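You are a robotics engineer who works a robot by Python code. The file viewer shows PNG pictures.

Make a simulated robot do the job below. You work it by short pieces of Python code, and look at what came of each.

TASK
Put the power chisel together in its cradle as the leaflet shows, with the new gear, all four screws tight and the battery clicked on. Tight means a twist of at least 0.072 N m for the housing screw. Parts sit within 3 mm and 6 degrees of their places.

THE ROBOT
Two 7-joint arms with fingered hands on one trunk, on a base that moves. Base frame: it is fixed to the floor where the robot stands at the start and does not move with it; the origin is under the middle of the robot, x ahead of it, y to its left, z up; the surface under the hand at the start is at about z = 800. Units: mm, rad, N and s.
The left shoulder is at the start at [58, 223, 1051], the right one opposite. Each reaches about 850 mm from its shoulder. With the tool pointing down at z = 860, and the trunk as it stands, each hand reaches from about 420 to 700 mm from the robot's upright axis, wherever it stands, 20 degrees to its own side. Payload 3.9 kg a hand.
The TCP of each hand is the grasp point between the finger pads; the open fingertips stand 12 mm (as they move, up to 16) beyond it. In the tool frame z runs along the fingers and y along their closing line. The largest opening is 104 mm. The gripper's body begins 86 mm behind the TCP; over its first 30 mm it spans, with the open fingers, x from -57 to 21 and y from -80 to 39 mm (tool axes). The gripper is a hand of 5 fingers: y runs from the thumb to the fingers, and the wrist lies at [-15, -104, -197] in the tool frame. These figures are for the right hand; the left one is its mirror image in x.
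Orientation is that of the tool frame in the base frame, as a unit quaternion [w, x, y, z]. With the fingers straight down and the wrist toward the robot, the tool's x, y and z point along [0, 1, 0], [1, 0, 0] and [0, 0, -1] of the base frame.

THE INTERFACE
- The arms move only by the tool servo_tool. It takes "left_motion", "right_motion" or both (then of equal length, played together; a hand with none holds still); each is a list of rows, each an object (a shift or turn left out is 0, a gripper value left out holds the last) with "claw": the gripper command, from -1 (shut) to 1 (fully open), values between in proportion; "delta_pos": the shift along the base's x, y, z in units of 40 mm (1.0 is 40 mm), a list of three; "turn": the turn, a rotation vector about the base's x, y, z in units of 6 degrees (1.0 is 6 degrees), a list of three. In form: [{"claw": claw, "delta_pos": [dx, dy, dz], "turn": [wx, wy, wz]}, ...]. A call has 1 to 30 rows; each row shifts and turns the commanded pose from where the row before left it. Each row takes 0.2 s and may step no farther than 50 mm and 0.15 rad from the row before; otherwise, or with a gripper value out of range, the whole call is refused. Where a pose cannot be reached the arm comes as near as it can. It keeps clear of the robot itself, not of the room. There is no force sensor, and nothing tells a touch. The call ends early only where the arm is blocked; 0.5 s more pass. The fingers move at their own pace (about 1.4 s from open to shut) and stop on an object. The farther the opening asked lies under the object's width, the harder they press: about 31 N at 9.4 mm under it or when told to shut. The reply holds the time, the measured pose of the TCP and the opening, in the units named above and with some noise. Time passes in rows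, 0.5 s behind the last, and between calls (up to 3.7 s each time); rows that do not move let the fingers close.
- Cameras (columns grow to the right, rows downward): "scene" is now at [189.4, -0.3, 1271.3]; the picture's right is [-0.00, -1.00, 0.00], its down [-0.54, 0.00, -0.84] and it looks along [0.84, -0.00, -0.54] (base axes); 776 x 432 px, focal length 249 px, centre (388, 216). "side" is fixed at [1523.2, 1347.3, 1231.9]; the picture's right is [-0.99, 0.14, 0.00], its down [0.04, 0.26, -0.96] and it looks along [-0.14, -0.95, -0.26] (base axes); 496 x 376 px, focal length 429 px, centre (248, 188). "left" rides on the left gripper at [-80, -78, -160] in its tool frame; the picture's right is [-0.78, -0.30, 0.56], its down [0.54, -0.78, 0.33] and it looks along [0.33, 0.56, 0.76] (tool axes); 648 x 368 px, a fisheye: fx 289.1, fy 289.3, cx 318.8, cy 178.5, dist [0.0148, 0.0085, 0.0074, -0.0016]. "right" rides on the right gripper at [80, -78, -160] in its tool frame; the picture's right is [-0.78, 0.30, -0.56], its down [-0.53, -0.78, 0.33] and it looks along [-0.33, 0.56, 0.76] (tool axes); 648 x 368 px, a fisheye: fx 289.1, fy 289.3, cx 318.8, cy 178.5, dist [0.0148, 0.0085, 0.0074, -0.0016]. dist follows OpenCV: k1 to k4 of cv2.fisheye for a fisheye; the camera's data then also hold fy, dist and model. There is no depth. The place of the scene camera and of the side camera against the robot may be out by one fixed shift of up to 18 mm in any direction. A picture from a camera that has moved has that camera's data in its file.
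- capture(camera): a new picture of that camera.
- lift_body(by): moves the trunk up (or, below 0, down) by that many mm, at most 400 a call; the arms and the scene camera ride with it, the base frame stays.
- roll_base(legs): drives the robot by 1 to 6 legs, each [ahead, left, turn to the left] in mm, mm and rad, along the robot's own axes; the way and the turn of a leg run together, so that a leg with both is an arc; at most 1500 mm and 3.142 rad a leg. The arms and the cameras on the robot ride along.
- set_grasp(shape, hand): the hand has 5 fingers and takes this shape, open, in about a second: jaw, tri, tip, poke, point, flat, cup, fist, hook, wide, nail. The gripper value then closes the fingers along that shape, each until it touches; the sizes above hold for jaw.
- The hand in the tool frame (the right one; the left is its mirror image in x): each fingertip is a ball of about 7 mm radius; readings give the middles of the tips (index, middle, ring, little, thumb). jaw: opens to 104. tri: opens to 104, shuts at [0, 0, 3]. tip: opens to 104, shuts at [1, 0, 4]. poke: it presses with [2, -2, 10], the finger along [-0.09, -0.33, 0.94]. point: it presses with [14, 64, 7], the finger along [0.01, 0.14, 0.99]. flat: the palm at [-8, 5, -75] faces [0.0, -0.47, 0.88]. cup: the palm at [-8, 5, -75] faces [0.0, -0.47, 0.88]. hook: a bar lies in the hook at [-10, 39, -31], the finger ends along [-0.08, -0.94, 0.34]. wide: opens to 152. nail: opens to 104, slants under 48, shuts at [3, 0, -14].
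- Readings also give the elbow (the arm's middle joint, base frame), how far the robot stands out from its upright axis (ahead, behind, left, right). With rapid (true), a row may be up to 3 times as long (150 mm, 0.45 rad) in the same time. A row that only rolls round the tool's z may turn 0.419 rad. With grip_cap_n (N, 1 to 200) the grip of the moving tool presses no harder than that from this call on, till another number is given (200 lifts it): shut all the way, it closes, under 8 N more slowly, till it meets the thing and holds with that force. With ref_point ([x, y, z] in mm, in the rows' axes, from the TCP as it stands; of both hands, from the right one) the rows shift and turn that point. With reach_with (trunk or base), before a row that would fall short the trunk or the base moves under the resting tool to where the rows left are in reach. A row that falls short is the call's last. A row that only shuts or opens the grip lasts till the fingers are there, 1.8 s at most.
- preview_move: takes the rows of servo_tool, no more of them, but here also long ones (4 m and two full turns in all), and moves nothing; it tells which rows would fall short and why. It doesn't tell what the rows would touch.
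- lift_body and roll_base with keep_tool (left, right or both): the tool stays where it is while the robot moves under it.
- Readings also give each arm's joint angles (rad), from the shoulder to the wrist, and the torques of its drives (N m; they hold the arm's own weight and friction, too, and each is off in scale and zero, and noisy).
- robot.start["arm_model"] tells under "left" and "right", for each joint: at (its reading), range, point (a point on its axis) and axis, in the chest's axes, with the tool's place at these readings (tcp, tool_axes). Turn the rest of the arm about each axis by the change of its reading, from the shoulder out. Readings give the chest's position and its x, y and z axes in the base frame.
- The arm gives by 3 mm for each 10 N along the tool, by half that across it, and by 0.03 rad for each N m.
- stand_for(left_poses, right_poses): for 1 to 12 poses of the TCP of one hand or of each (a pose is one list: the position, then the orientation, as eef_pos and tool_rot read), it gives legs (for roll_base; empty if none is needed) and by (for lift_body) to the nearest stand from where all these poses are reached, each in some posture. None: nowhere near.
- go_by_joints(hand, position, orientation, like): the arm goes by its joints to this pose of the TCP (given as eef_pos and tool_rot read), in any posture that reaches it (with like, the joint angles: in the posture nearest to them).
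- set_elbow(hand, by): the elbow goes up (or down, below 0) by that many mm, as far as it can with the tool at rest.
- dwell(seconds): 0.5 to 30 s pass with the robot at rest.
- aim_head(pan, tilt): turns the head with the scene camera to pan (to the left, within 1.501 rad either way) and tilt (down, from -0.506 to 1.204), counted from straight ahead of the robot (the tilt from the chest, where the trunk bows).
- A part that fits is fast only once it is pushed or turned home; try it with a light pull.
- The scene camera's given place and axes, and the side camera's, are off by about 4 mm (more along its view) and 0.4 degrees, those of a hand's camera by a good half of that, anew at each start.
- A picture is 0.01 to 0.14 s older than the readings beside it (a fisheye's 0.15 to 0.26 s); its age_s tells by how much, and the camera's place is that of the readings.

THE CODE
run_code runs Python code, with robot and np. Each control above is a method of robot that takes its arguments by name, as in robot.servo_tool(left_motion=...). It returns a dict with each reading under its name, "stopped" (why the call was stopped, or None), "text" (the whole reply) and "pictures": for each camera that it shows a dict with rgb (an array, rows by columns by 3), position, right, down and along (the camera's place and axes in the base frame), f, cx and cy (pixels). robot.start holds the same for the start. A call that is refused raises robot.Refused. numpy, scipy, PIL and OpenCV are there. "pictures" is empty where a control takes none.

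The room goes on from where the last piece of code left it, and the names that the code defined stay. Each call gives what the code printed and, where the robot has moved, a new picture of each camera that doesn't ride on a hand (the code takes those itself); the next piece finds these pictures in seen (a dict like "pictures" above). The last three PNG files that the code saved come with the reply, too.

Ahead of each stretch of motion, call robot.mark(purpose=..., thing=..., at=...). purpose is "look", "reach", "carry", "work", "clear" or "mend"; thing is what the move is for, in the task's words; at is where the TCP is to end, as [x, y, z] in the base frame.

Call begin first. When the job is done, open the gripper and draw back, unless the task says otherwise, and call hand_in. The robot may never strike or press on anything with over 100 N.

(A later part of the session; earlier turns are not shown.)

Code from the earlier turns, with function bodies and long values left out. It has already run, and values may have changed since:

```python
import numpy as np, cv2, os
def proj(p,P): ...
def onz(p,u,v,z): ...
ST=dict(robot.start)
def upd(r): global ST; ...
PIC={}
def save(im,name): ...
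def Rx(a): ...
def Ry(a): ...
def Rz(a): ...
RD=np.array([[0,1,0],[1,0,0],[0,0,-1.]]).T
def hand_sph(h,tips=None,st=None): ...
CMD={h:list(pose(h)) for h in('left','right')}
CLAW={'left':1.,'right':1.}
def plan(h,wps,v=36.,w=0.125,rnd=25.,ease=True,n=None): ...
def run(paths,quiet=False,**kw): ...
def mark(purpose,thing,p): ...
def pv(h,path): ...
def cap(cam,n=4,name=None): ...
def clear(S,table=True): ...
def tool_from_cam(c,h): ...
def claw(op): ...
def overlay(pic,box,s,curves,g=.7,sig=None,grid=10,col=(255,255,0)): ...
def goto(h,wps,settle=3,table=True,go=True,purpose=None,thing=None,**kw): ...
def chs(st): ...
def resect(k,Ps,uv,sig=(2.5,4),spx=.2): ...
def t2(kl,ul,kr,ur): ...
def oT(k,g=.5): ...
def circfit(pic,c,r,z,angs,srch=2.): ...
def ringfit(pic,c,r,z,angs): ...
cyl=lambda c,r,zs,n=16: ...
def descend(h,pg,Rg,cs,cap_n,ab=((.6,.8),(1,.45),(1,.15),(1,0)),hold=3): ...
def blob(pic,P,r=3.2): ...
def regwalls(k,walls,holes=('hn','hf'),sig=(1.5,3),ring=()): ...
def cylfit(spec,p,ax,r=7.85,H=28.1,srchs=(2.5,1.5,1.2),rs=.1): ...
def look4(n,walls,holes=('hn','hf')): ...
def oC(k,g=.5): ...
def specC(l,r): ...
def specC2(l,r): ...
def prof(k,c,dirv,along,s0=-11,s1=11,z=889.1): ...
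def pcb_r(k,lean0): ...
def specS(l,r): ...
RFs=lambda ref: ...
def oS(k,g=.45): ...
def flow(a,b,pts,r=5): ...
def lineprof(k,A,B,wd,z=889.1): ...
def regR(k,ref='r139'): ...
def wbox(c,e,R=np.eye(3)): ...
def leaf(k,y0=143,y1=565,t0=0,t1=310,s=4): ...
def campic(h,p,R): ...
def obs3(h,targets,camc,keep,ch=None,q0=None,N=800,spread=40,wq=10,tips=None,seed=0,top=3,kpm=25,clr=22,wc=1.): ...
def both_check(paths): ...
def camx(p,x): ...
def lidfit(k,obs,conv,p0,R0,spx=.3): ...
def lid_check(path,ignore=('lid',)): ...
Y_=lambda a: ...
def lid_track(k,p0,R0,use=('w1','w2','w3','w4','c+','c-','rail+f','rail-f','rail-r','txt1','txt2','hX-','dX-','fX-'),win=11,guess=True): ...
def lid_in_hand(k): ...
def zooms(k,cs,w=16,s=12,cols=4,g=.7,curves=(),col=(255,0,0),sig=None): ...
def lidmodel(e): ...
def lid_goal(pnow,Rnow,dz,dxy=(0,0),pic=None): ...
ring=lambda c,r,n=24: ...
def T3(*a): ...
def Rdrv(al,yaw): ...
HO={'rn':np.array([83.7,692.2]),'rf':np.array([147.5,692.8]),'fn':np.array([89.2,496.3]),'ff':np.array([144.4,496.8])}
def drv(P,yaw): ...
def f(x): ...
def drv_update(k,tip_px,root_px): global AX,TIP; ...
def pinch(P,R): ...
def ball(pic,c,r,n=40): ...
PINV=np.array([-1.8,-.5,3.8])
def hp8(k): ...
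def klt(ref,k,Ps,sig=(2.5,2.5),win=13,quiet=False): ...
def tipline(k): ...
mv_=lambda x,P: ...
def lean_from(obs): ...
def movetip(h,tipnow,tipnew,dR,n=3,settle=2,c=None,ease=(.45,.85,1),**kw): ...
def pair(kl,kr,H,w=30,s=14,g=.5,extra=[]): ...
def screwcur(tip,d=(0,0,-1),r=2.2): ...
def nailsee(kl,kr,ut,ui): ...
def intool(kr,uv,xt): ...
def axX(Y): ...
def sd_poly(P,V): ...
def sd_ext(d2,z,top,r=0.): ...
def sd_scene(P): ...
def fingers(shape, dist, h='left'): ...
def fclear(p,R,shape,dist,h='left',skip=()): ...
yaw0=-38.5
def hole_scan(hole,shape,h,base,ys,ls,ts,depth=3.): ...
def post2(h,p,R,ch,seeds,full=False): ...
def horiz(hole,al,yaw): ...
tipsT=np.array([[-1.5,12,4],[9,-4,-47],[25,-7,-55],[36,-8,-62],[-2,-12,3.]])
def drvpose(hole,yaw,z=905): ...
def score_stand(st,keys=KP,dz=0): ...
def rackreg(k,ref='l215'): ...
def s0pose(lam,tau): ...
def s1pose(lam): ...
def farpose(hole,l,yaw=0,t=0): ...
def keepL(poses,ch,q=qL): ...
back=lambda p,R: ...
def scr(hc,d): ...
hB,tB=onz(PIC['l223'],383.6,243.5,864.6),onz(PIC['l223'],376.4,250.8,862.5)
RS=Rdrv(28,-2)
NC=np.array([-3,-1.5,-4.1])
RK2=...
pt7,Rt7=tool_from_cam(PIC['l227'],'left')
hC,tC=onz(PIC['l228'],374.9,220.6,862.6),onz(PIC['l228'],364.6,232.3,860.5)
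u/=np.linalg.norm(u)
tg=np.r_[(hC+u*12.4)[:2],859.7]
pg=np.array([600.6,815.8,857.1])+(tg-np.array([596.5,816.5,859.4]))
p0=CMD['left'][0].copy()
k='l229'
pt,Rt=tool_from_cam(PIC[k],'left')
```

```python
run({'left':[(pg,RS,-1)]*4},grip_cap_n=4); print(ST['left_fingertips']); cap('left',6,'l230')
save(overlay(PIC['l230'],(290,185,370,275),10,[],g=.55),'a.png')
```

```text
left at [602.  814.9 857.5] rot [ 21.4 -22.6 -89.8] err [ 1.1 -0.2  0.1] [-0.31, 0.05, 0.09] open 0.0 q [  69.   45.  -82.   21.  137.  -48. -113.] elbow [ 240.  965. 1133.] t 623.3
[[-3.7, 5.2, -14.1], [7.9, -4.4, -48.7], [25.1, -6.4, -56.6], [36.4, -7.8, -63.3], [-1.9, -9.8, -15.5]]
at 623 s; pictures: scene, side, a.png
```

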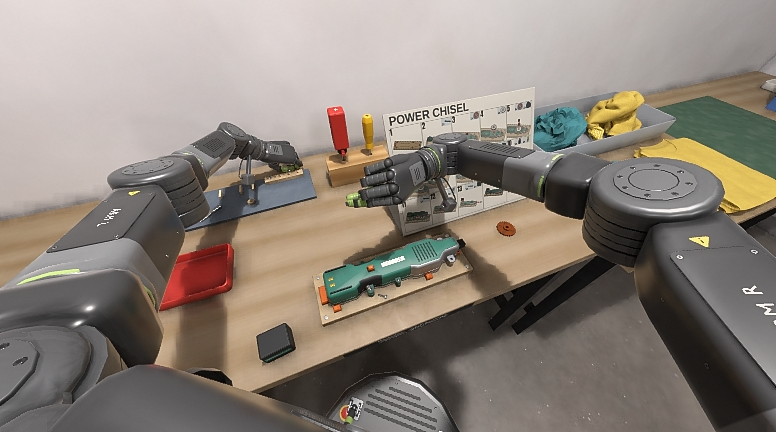

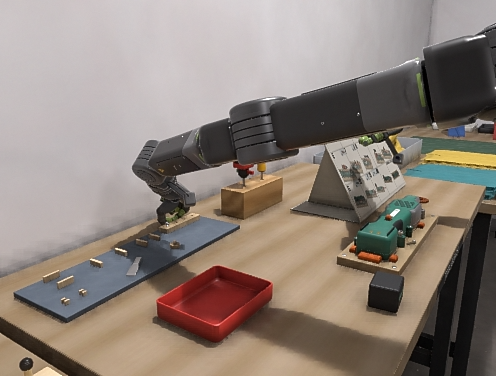

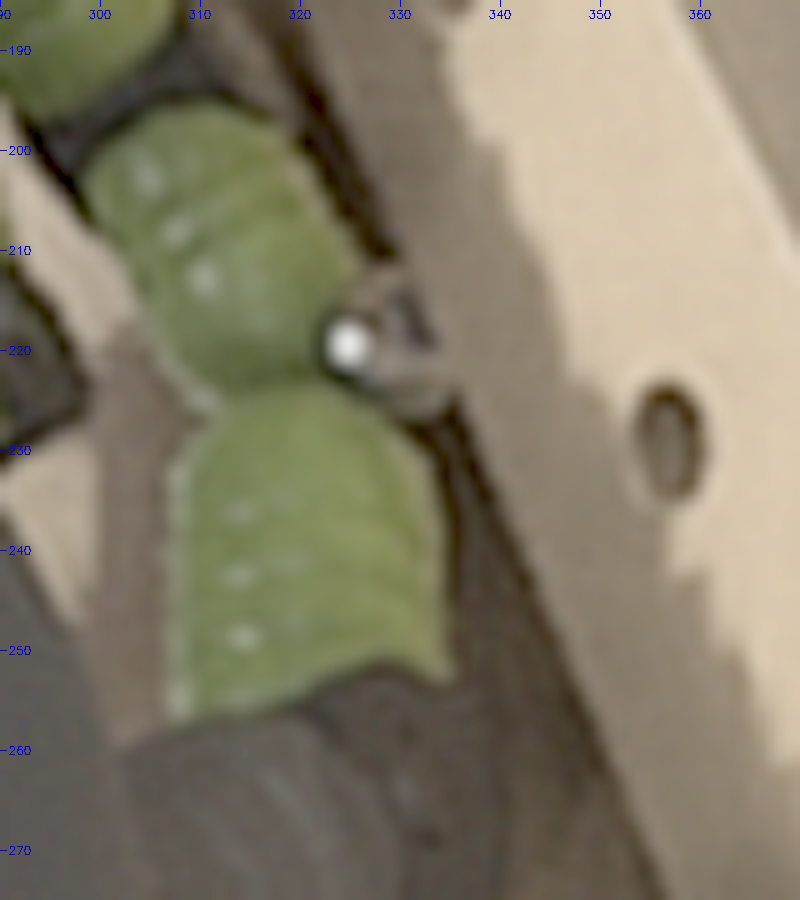

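```python
p=CMD['left'][0]; mark('carry','housing screw',p+[0,0,28])
run({'left':[(p+[-.1*z,0,z],RS,-1) for z in(1.5,3,5,8,13,20,26,28)]}); print(ST['left_fingertips'])
cap('left',6,'l231'); cap('side',8,'d37')
pt,Rt=tool_from_cam(PIC['l231'],'left'); P=pt+Rt@NC
save(np.hstack([overlay(PIC['l231'],(290,185,370,275),10,[],g=.55),zooms('d37',[proj(PIC['d37'],P[None])[0]],w=18,s=25,cols=1,g=.8)[0]]),'a.png')
```

```text
left at [598.  814.5 886.2] rot [ 21.4 -22.6 -89.8] err [-0.1 -0.6  0.8] [-0.31, 0.05, 0.09] open 0.0 q [  72.   51.  -84.   33.  133.  -46. -105.] elbow [ 238.  995. 1149.] t 625.4
[[-3.7, 5.2, -14.1], [8.4, -3.8, -53.4], [25.1, -6.9, -60.7], [35.7, -6.2, -66.4], [-1.9, -9.8, -15.5]]
at 625 s; pictures: scene, side, a.png
```

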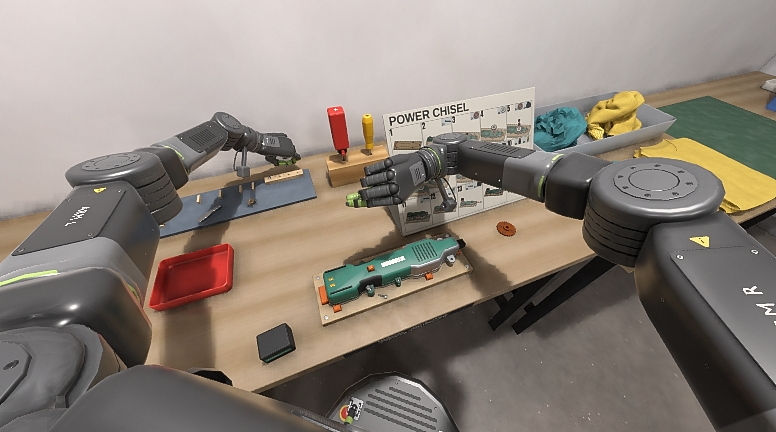

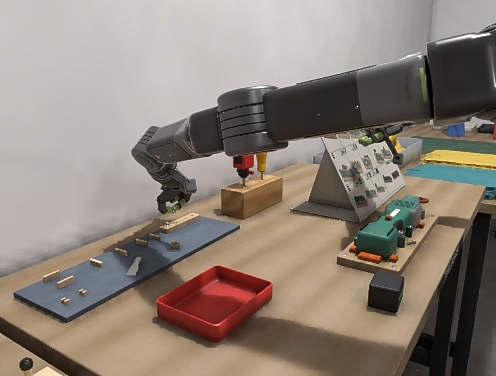

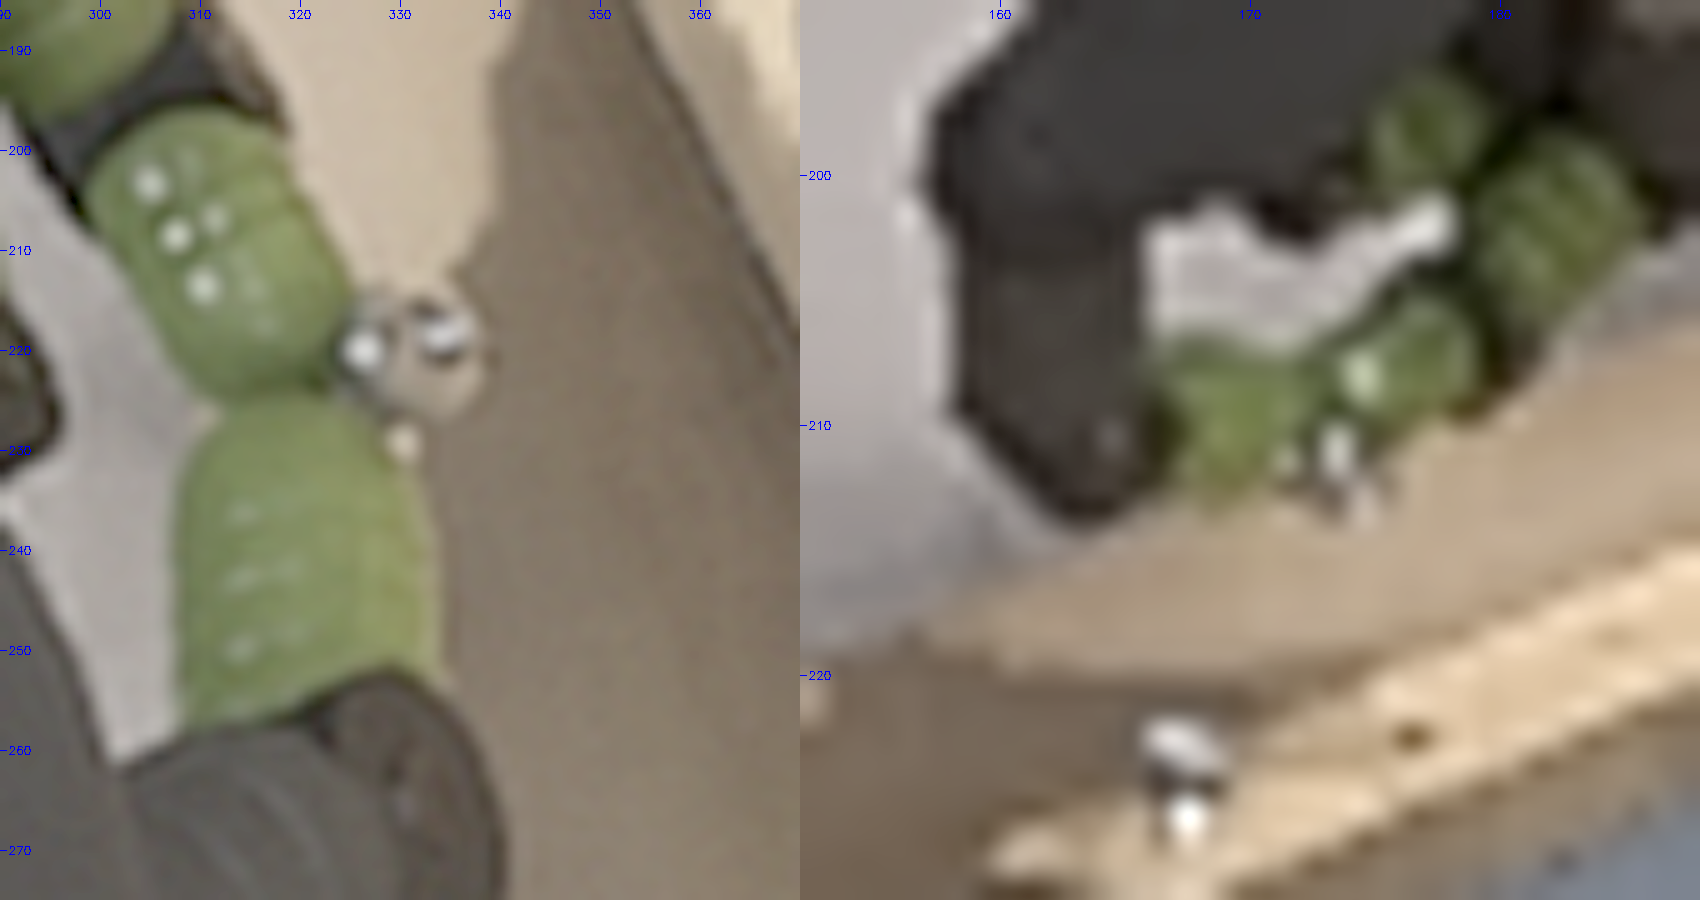

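```python
Rl=lambda a,y=0:Rz(y)@Ry(a)@Rdrv(0,0)
NEc=np.array([-3,-2,-5.6])
for a in(55,65,75):
    for y in(0,-5,5):
        R=Rl(a,y); p=np.r_[HO['rf'],902.5]-R@NEc; print(a,y,fclear(p,R,'nail',14))
ph=np.r_[HO['rf']+[6,0],928]-Rl(58)@NEc
PL=plan('left',[([560,815,935],Rl(-22),-1),([400,780,965],Rl(8),-1),([235,715,950],Rl(44),-1),(ph,Rl(58),-1,22)],v=36)
both_check({'left':PL}); print(pv('left',PL)['text'][:200])
```

```text
55 0 {'lid': (4.9, 'index1.0'), 'lug': (2.2, 'thumb0.0'), 'top': (11.8, 'thumb1.0')}
55 -5 {'lid': (2.8, 'index1.0'), 'lug': (2.2, 'thumb0.0')}
55 5 {'lid': (3.3, 'thumb0.8'), 'lug': (2.2, 'thumb0.0'), 'top': (9.0, 'thumb1.0')}
65 0 {'lid': (5.8, 'index1.0'), 'lug': (1.1, 'thumb0.0'), 'cradle': (7.6, 'ring2.0')}
65 -5 {'lid': (3.7, 'index1.0'), 'lug': (1.1, 'thumb0.0'), 'cradle': (5.6, 'ring2.0')}
65 5 {'lid': (3.9, 'thumb0.8'), 'lug': (1.1, 'thumb0.0'), 'top': (9.7, 'thumb1.0'), 'cradle': (9.5, 'ring2.0')}
75 0 {'lid': (6.5, 'index1.0'), 'lug': (-0.0, 'thumb0.0'), 'cradle': (1.5, 'ring2.0'), 'table': (3.0, 'little2.0')}
75 -5 {'lid': (4.4, 'index1.0'), 'lug': (-0.0, 'thumb0.0'), 'cradle': (-0.9, 'ring2.0'), 'table': (3.0, 'little2.0')}
75 5 {'lid': (4.2, 'thumb0.8'), 'lug': (-0.0, 'thumb0.0'), 'top': (9.9, 'thumb1.0'), 'cradle': (3.7, 'ring2.0'), 'table': (3.0, 'little2.0')}
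gap [235, 253, 265, 263, 247, 233, 220, 202, 179, 157, 136, 115, 100, 92, 87, 85, 82, 78]
left 18 rows; ik err 0.0 q [  71.   60. -100.   91.  154.  -59.  -38.] {'wall': (45.0, 15, 0), 'cradle': (32.0, 16, 17), 'works': (3.0, 0, 17), 'btn': (28.0, 0, 17), 'table': (38.0, 0, 0)}
every row is in reach
every row is in reach
left fingertips at the last pose, as now bent (base frame): [[1159.0, 549.0, 933.0], [1194.0, 530.0, 944.0], [1207.0, 520.0, 933.0], [1216.0, 514.0, 927.0], [1170.0, 558.0, 932.0
at 625 s; pictures: scene, side
```

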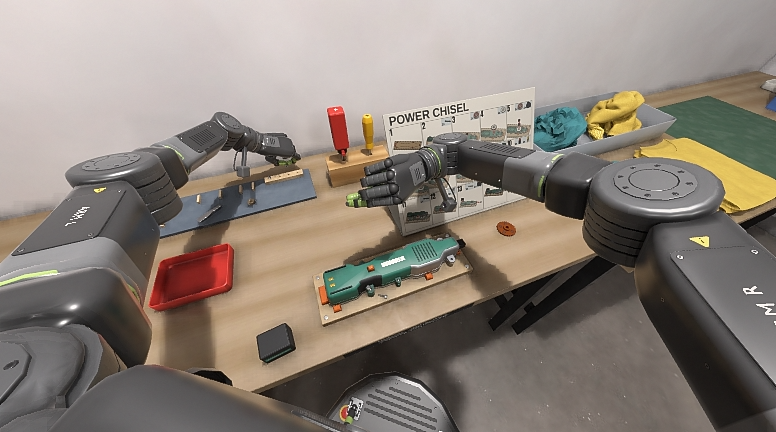

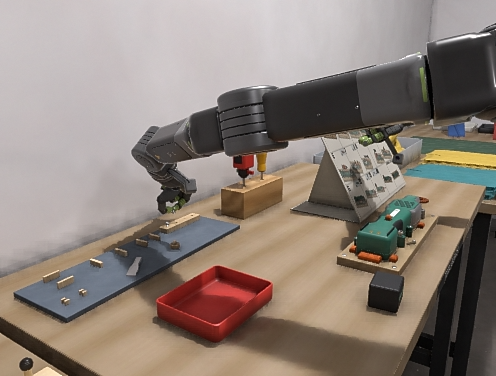

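```python
mark('carry','housing screw',ph)
run({'left':PL+[PL[-1]]*3},grip_cap_n=3); print(ST['left_fingertips'])
cap('left',6,'l232'); cap('right',8,'r219')
Hf=np.r_[HO['rf'],898.7]
save(np.hstack([zooms(kk,[proj(PIC[kk],(Hf+[3,0,18])[None])[0]],w=42,s=10,cols=1,g=.55,curves=[ring(Hf,7.5,36),np.array([Hf+[0,0,z] for z in range(0,40,2)])])[0] for kk in('l232','r219')]),'a.png')
```

```text
left at [150.2 691.7 922.2] rot [-45.5  45.  -81.4] err [-0.1  0.9 -0.3] [-0.2, 0.1, 0.24] open 0.0 q [ 65.  61. -92.  92. 150. -60. -35.] elbow [ 216. 1052. 1139.] t 630.7
[[-4.2, 3.6, -13.9], [8.4, -3.8, -53.4], [25.1, -6.9, -60.7], [35.7, -6.2, -66.4], [-1.9, -9.8, -15.5]]
at 638 s; pictures: scene, side, a.png
```

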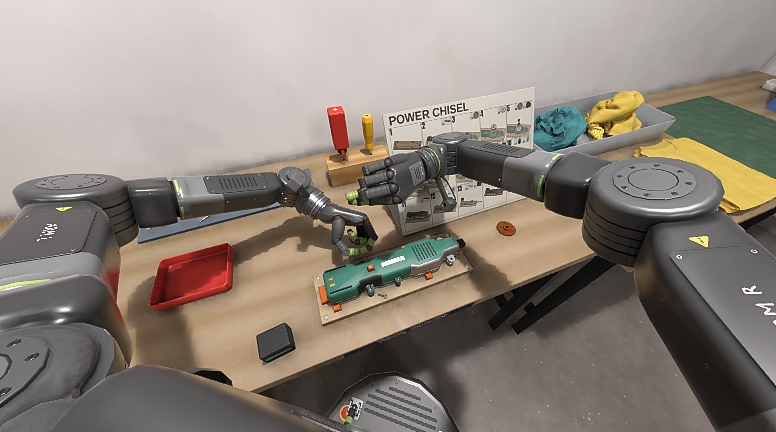

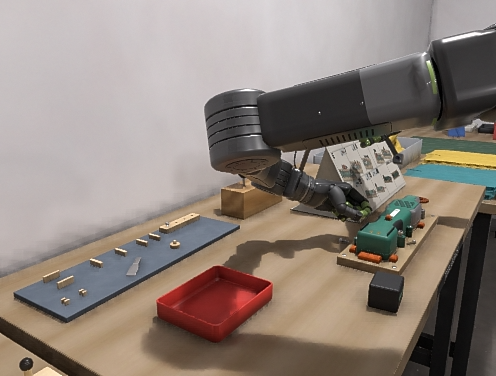

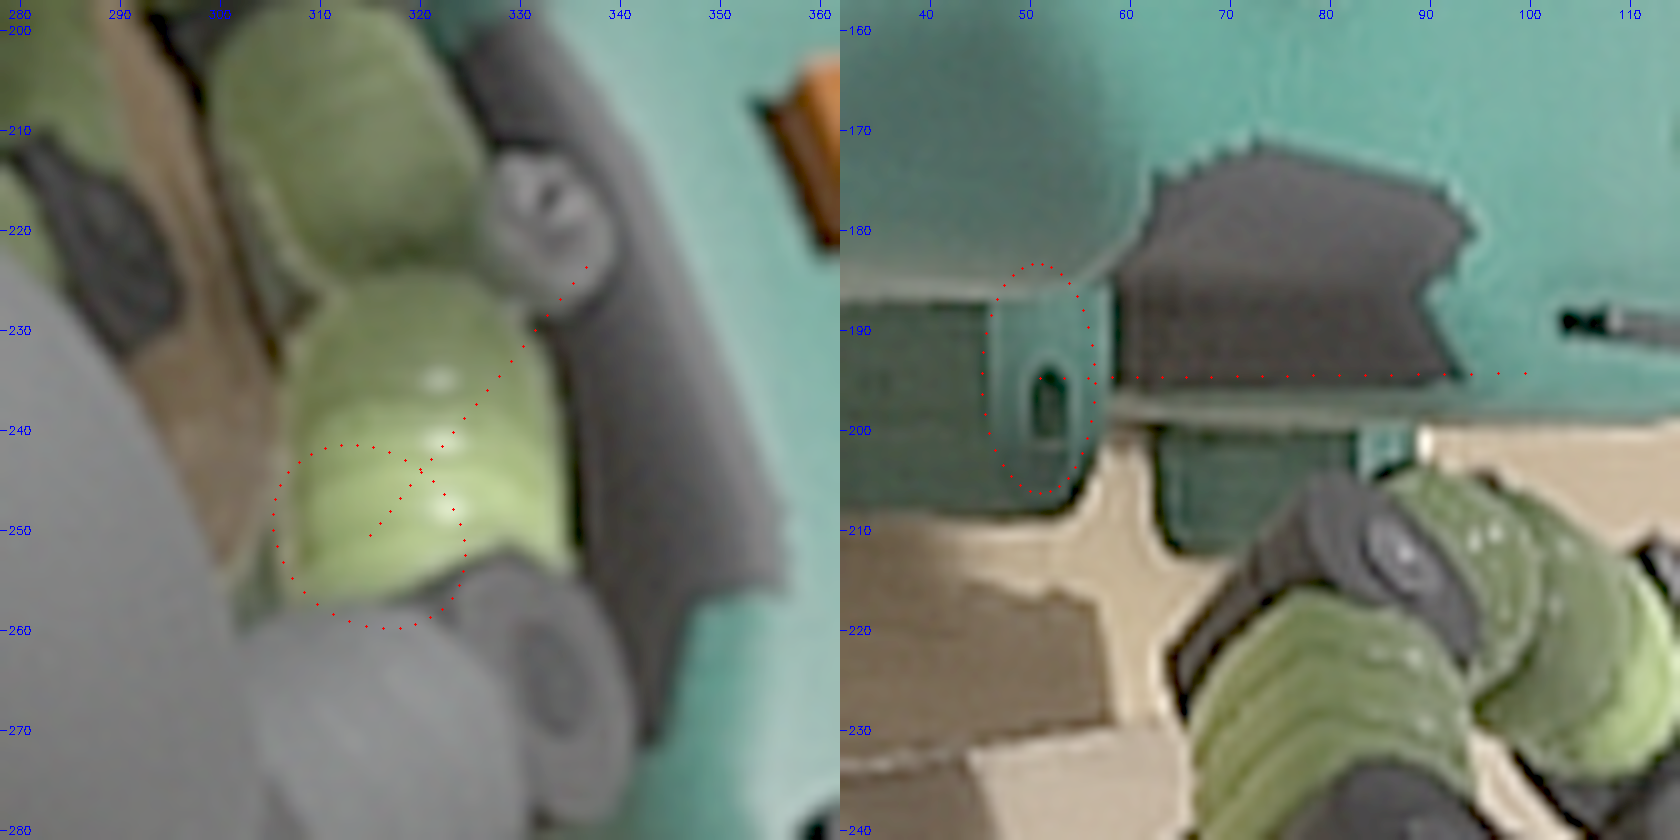

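```python
cap('left',4,'l233'); cap('right',4,'r220'); cap('side',6,'d38'); cap('scene',4,'s21')
save(overlay(PIC['l233'],(130,60,500,368),4,[],g=.6,grid=20),'a.png')
save(overlay(PIC['r220'],(0,100,240,368),4,[],g=.6,grid=20),'b.png')
save(np.hstack([overlay(PIC['s21'],(280,190,440,320),6,[],g=.7,grid=20),overlay(PIC['d38'],(280,180,420,310),6,[],g=.7,grid=20)]),'c.png')
```

```text
at 649 s; pictures: a.png, b.png, c.png
```

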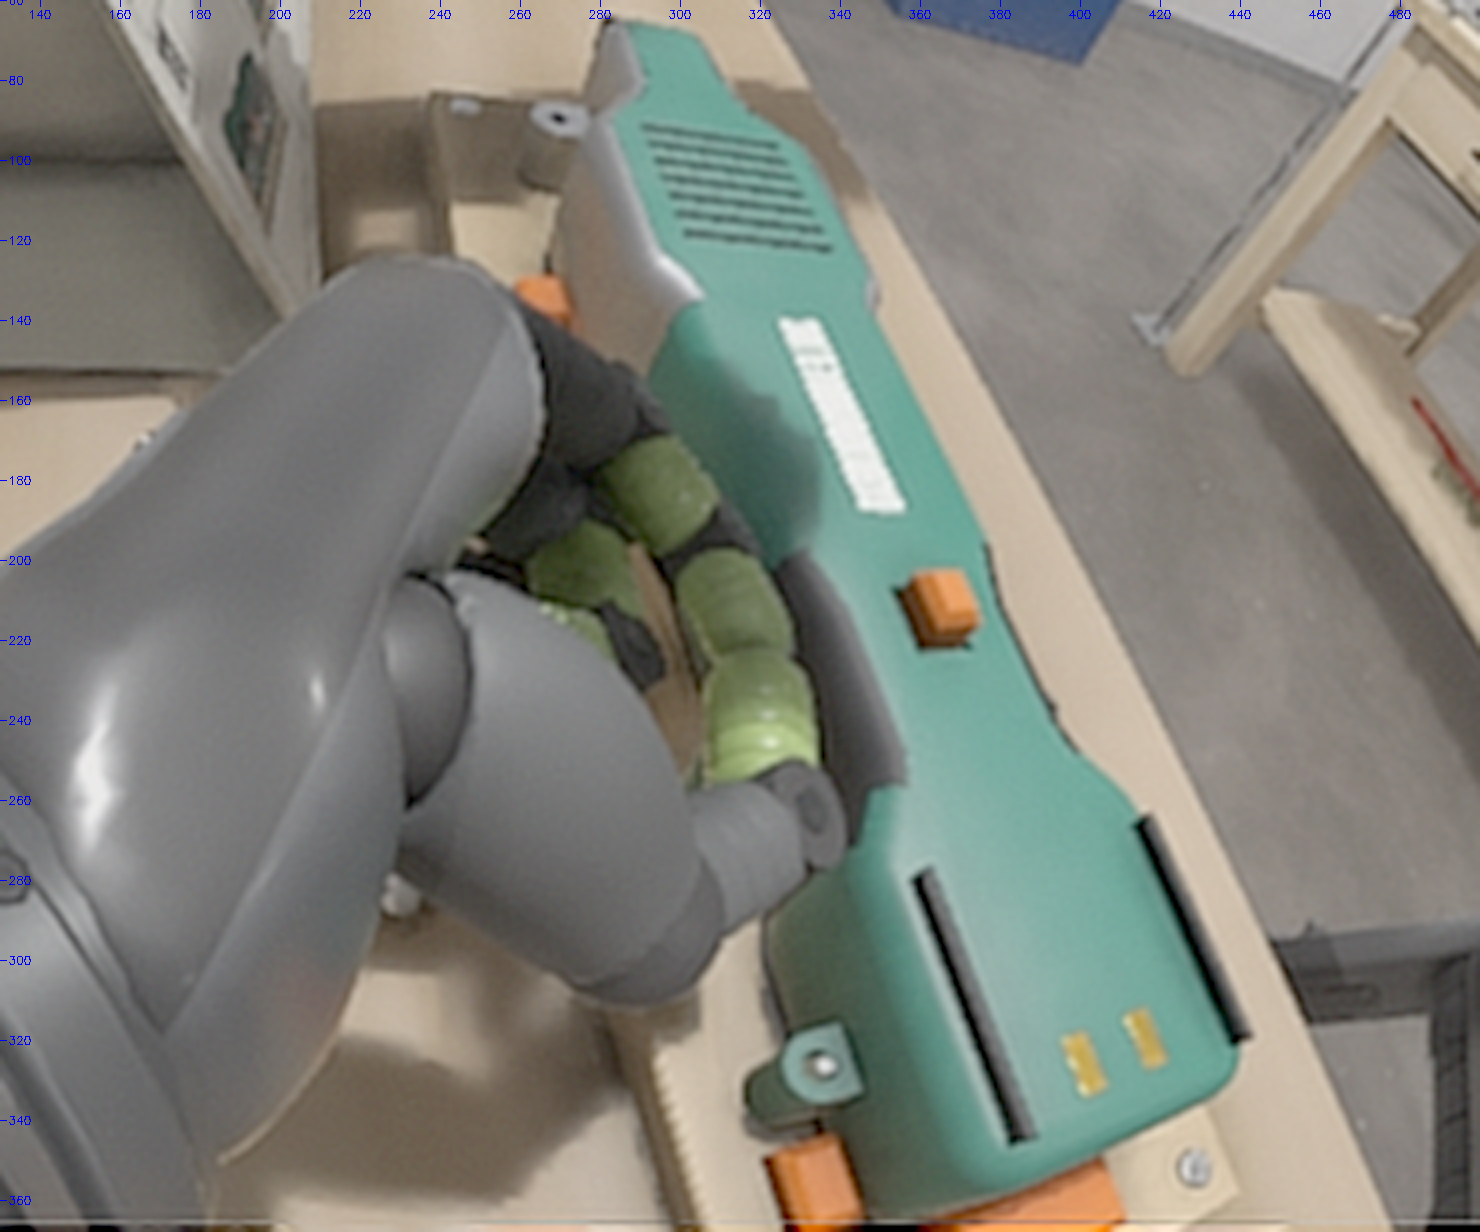

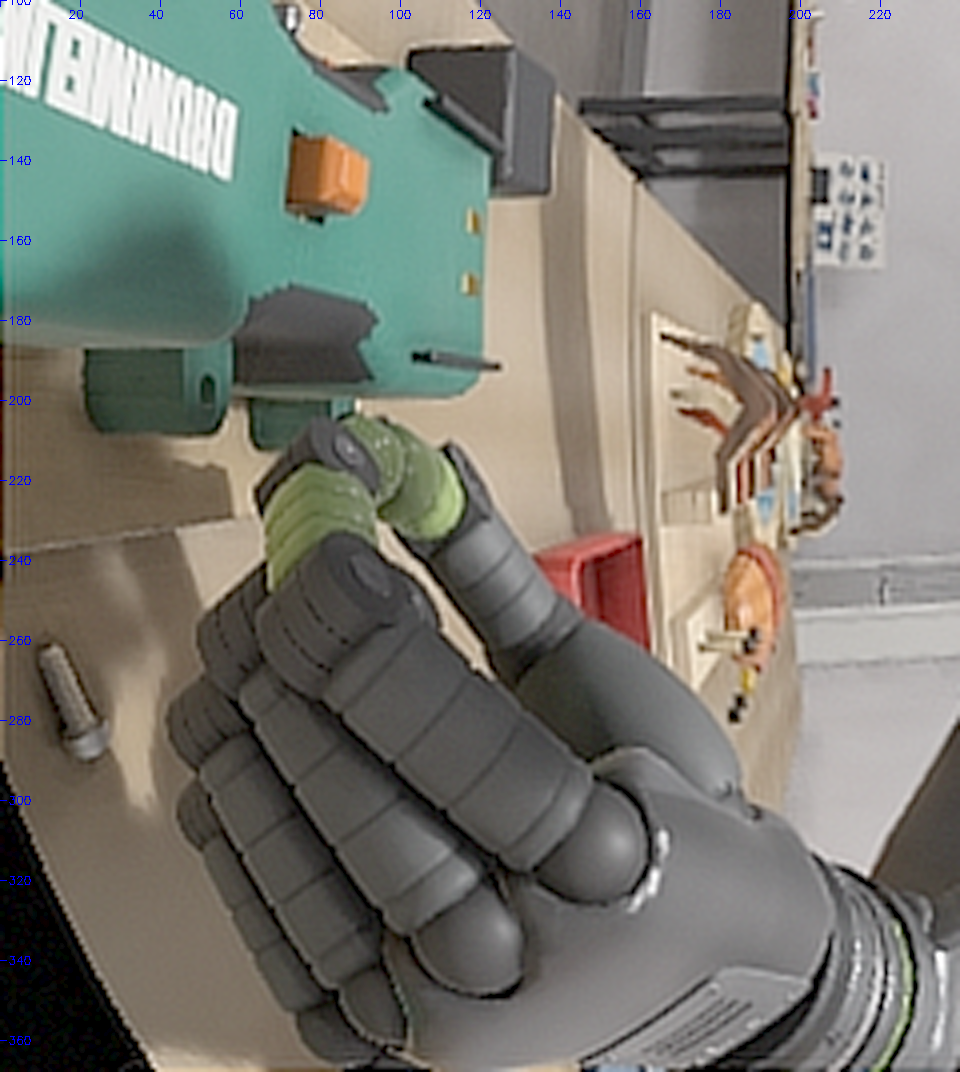

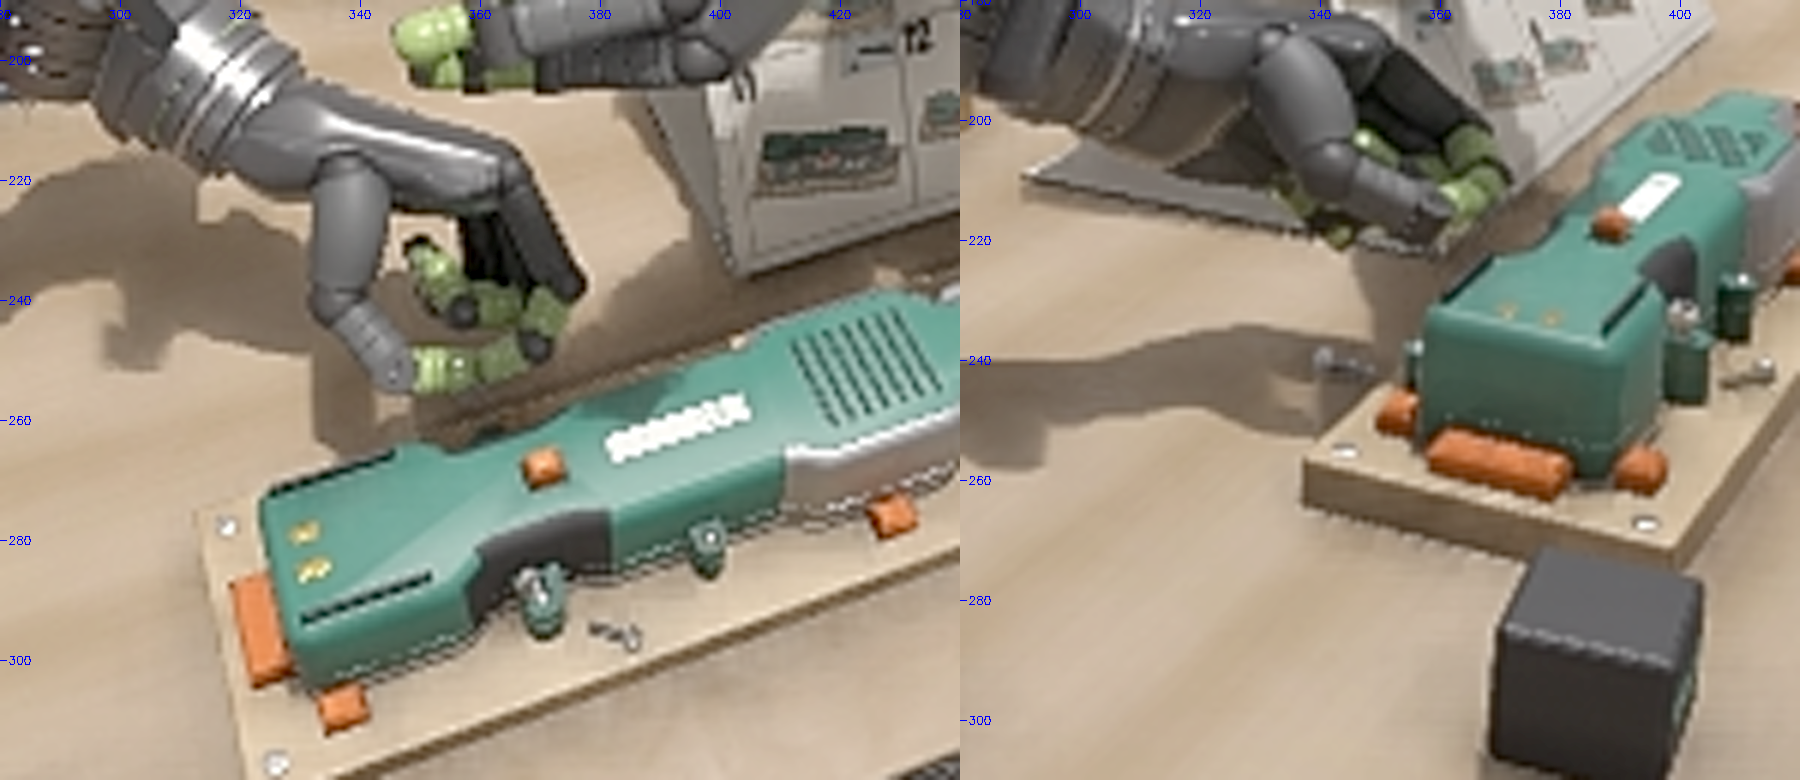

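```python
cap('right',6,'r221'); cap('left',4,'l234')
print(flow('r220','r221',[(18,275,0,0)],r=10))
im,conv=zooms('r221',[(18,275),(52,197),(83,143),(118,162)],w=20,s=11,cols=4,g=.6)
im2,conv2=zooms('l234',[(231,283),(270,89),(336,326),(408,323)],w=20,s=11,cols=4,g=.6)
save(np.vstack([im,im2]),'a.png')
```

```text
[(np.float64(0.0), np.float64(0.0), 1.0)]
at 656 s; pictures: a.png
```

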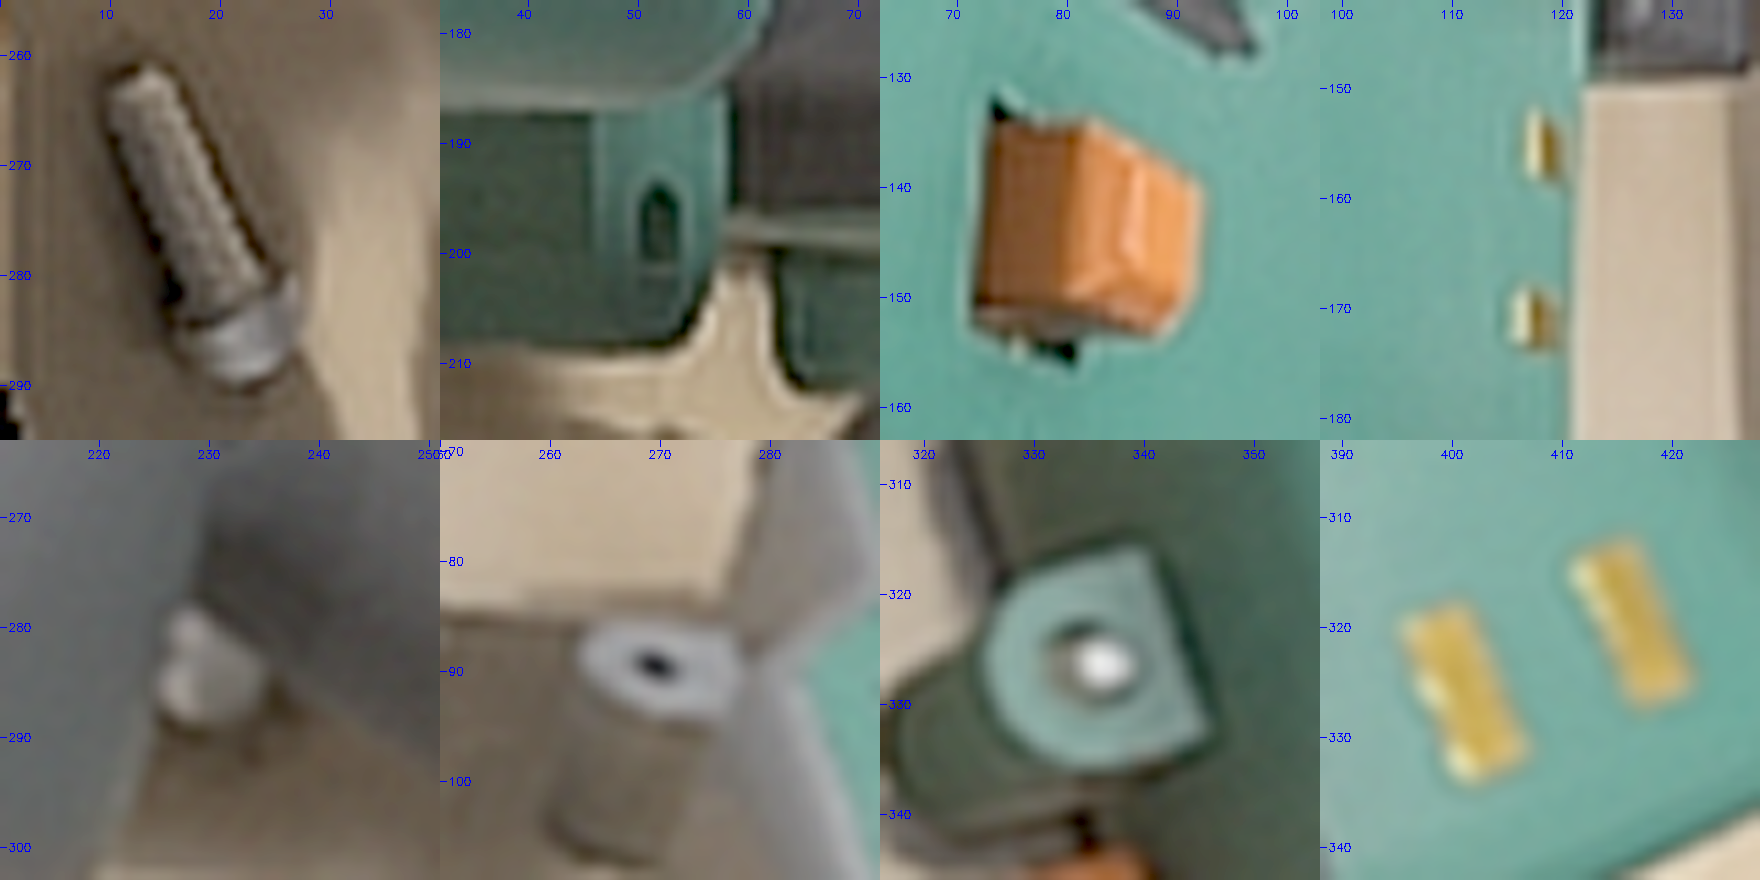

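```python
resect('l234',[np.r_[HO['ff'],898.7],[152.7,749.4,898.8],[122,764.2,923.6],[108,764.1,923.4]],[(269.6,89.4),(335.2,326.3),(401.3,326),(416.3,319.8)],sig=(3,2),spx=.3)
resect('r221',[Hf,[108,764.1,923.4],[122,764.2,923.6]],[(52,197.6),(118.2,155.3),(117.5,171)],sig=(3,2),spx=.3)
hD,tD=onz(PIC['r221'],21.6,285.3,864.6),onz(PIC['r221'],12.6,263,862.5); print(hD,tD,np.linalg.norm(tD-hD),onz(PIC['l234'],230,284,864.6))
print(t2('l234',(230,283.5),'r221',(21.6,285.3)))
save(zooms('r221',[(18,275)],w=20,s=18,cols=1,g=.6,curves=scr(hD,tD-hD))[0],'a.png')
pt,Rt=tool_from_cam(PIC['l234'],'left'); print(pt-CMD['left'][0])
```

```text
resect [ 0.3 -0.7 -2.1  1.8  0.   1.1] [[-0.1, 0.1], [-0.1, 0.2], [-0.1, -0.1], [0.2, -0.2]]
resect [-1.7 -0.8 -0.3  0.1  0.2 -0.3] [[-0.1, -0.1], [-0.1, 0.1], [0.2, 0.0]]
[208.3 695.5 864.6] [191.8 690.7 862.5] 17.274041907949677 [207.3 698.9 864.6]
(array([207.9, 697.7, 863.1]), [array([-1.3, -0.2]), array([ 0.1, -1.3])])
[ 0.2 -1.9 -2.3]
at 656 s; pictures: a.png
```

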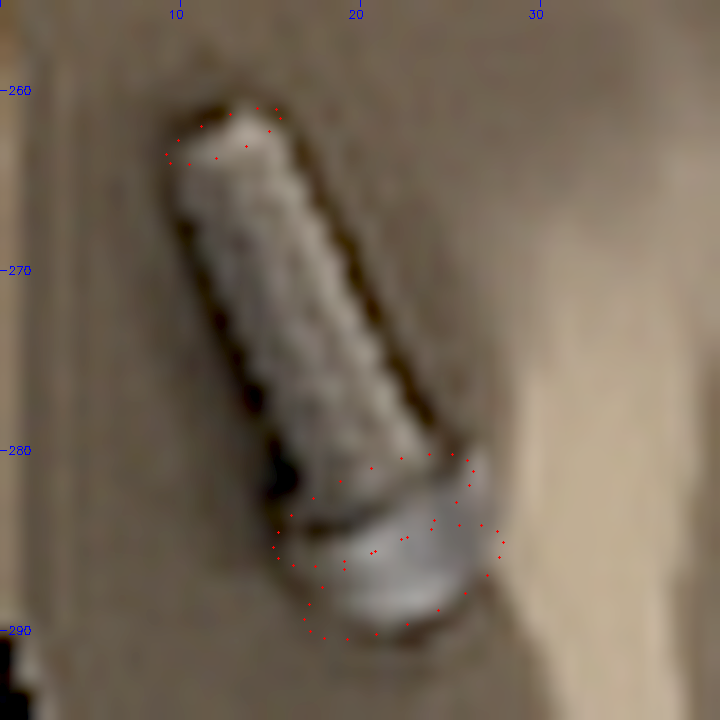

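```python
H0=np.array([63.5,665.3,881.4])
def s0pose(lam,tau,dz=3.3): R=Rz(yaw0)@Ry(-tau)@Rx(lam)@RD; return H0+[0,0,dz]-R@PINV,R
for lam,tau in((30,8),(35,8),(35,5),(40,6),(30,11)): print(lam,tau,fclear(*s0pose(lam,tau),'tip',29))
p0_,R0_=s0pose(35,8); off=np.array([0.5,-1.5,-1])
ph=p0_-off+[-14,-8,20]
PL=plan('left',[([165,695,950],Rl(50),claw(30)),([110,690,975],Rl(0,15),claw(20)),([50,665,945],Rz(-50)@Ry(-8)@Rx(28)@RD,claw(16)),(ph,R0_,claw(14),18)],v=30)
both_check({'left':PL}); print(pv('left',PL+plan('left',[(ph,R0_,claw(14))])[-1:]+[(p0_-off,R0_,claw(14))])['text'][:300])
print(min(min(v[0] for v in fclear(p,R,'tip',40).values()) if fclear(p,R,'tip',40) else 12 for p,R,c in PL[2:]))
print(fclear(*CMD['left'],'tip',112), fclear(np.array([165,695,950.]),Rl(50),'tip',112))
```

```text
30 8 {'lid': (1.0, 'middle2.0'), 'lug': (3.7, 'index1.4'), 'cradle': (0.7, 'thumb0.0')}
35 8 {'lid': (2.7, 'middle2.0'), 'lug': (2.7, 'index1.4'), 'cradle': (0.6, 'thumb0.0')}
35 5 {'lid': (1.0, 'middle2.0'), 'lug': (1.1, 'index1.4'), 'cradle': (1.3, 'thumb0.0')}
40 6 {'lid': (3.4, 'middle2.0'), 'lug': (0.8, 'index1.4'), 'cradle': (1.0, 'thumb0.0')}
30 11 {'lid': (2.9, 'middle2.0'), 'lug': (5.1, 'index1.2'), 'cradle': (0.0, 'thumb0.0')}
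gap [76, 62, 47, 29, 10, -7, -16, -9, -5, -6, 2, 22, 42, 52, 47, 37, 25, 21]
left 18 rows; ik err 26.3 q [  95.   -9. -127.  127.   63. -113.  131.] {'cradle': (23.0, 0, 17), 'works': (11.0, 0, 0), 'btn': (33.0, 0, 0), 'table': (51.0, 0, 17)}
left hand would fall short: row 10, 11, 12, 13, 14, 15, 16 (row 10: joint 4 at its end (1 is at the shoulder); short by 9.0 mm and 0.105 rad; another posture of the arm reaches the last pose; with reach_with the robot looks for a place from which the rows are in reach)
left hand would fall short: row 10, 11, 12, 13, 14, 15, 16 (row 10: joint 4 at its end (1 is at the shoulder); short by 9.0 mm and 0.105 rad; another posture of the arm reaches the last pose; with reach_with the robot looks for a place from which the rows are in reach)
left fingertips at the last po
12
{'lid': (-7.3, 'thumb0.0'), 'top': (-2.4, 'thumb0.0')} {}
at 659 s; pictures: scene, side
```

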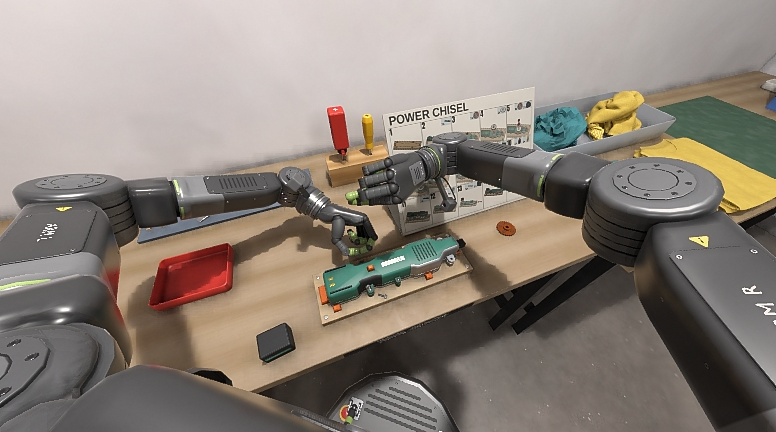

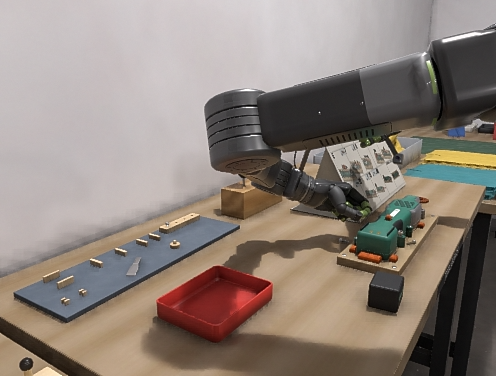

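```python
y1=np.degrees(np.arctan2(4.8,16.4))
def s1b(lam): R=Rl(lam,y1); return np.array([208.2,696.3,869.])-R@PINV,R
sd2=[np.radians(a) for a in([50,20,-90,110,-25,-85,15],[90,20,-110,110,30,-90,70],[90,42,-110,130,36,-62,56],[60,60,-90,90,150,-60,-35])]
KP4={'s0_50':('left',*s0pose(50,8),sd2),'s0_55':('left',*s0pose(55,8),sd2),'ff25':('left',*farpose('ff',25,-8),sd2),'s1_40':('left',*s1b(40),sd2),'s1_0':('left',*s1b(0),sd2),'fn-45':('left',*farpose('fn',-45,8),sd2),'fnH':('left',*horiz('fn',80,10),sd2)}
for st in([-330,760,-35],[-380,760,-35],[-380,700,-25],[-420,650,-20],[-380,650,-35],[-440,720,-35],[-400,580,-10]):
    c_,C_=chs(np.array(st,float)); sh=c_+C_@[37.7,-223,0]; print(st,score_stand(st,KP4),round(np.linalg.norm(sh-[20,320,1020])))
for l in(20,25,28):
    p,R=farpose('ff',l,-8); H=hand_sph('left',tipsT); S=np.c_[p+H[:,:3]@R.T,H[:,3]]; print(l,fclear(p,R,'tip',24),clear(S)['leaf'])
```

```text
[-330, 760, -35] {'s0_50': 8, 's0_55': 8, 'ff25': 26, 's1_40': 38, 's1_0': 44, 'fn-45': 36, 'fnH': 28} 568
[-380, 760, -35] {'s0_50': 17, 's0_55': 16, 'ff25': -2, 's1_40': 16, 's1_0': 56, 'fn-45': 42, 'fnH': 34} 610
[-380, 700, -25] {'s0_50': 21, 's0_55': 21, 'ff25': -17, 's1_40': -10, 's1_0': 56, 'fn-45': 38, 'fnH': 38} 551
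[-420, 650, -20] {'s0_50': 29, 's0_55': 31, 'ff25': -99, 's1_40': -99, 's1_0': 40, 'fn-45': 40, 'fnH': 43} 556
[-380, 650, -35] {'s0_50': 15, 's0_55': 18, 'ff25': 33, 's1_40': 21, 's1_0': 51, 'fn-45': 22, 'fnH': 33} 574
[-440, 720, -35] {'s0_50': 29, 's0_55': 27, 'ff25': -99, 's1_40': -99, 's1_0': 48, 'fn-45': 42, 'fnH': 45} 648
[-400, 580, -10] {'s0_50': 24, 's0_55': 26, 'ff25': -99, 's1_40': -99, 's1_0': 35, 'fn-45': 34, 'fnH': 41} 492
20 {'lid': (1.7, 'thumb0.0'), 'lug': (10.2, 'index0.0')} (32.0, 15)
25 {'lid': (1.7, 'thumb0.0'), 'lug': (10.2, 'index0.0')} (20.0, 24)
28 {'lid': (1.8, 'thumb0.0'), 'lug': (10.2, 'index0.0')} (10.0, 24)
at 659 s; pictures: none, as the robot has not moved
```

```python
Rk=Rx(-20)@RD; off=np.array([1.0,-1.5,-1.0])
pk=np.array([545.3,874.7,888.5])-Rk@PINV-off
goto('left',[([215,715,955],Rl(48),claw(10))],settle=0,purpose='clear',thing='housing screw',grip_cap_n=40)
mark('reach','housing screw',pk+[0,0,24])
upd(robot.set_grasp(shape='tip',hand='left')); CLAW['left']=1
PL=plan('left',[([350,790,965],Rz(-50)@Rx(-30)@RD,claw(40)),([500,868,945],Rk,claw(14)),(pk+[0,0,24],Rk,claw(13),14)],v=40); both_check({'left':PL})
run({'left':PL+[PL[-1]]*4})
cap('left',6,'l235'); k='l235'; print(ST['left_fingertips'])
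save(overlay(PIC[k],(280,130,500,320),6,[RK2,ring(np.array([545.3,874.7,888.4]),4.5)],col=(255,0,0)),'a.png')
```

```text
left 4 rows; ik err 0.0 q [ 73.  64. -91.  87. 144. -66. -34.] {'cradle': (37.0, 16, 0), 'works': (13.0, 0, 0), 'btn': (37.0, 0, 0)}
left at [215.5 714.5 956.1] rot [-37.9  37.2 -83.8] err [ 0.5 -0.5  1.1] [-0.25, 0.15, 0.5] open 8.9 q [ 72.  64. -89.  88. 144. -66. -34.] elbow [ 215. 1068. 1166.] t 660.5
gap [93, 109, 130, 152, 174, 186, 193, 200, 207, 215, 223, 233, 245, 258, 270, 280, 290, 295, 294]
left 19 rows; ik err 0.0 q [ 78.  74. -96.  73.  77. -32.  52.] {'wall': (36.0, 1, 18), 'table': (46.0, 0, 18)}
left at [545.  879.2 913.9] rot [-19.8  -0.1  -0.2] err [ 0.2  0.  -2.6] [0.16, -0.17, -0.2] open 11.1 q [ 76.  74. -94.  74.  76. -32.  53.] elbow [ 195. 1117. 1192.] t 666.9
[[-1.0, 12.8, 3.9], [8.4, -2.4, -47.3], [25.2, -7.2, -55.6], [35.8, -7.2, -62.3], [0.2, -14.3, 3.0]]
at 670 s; pictures: scene, side, a.png
```

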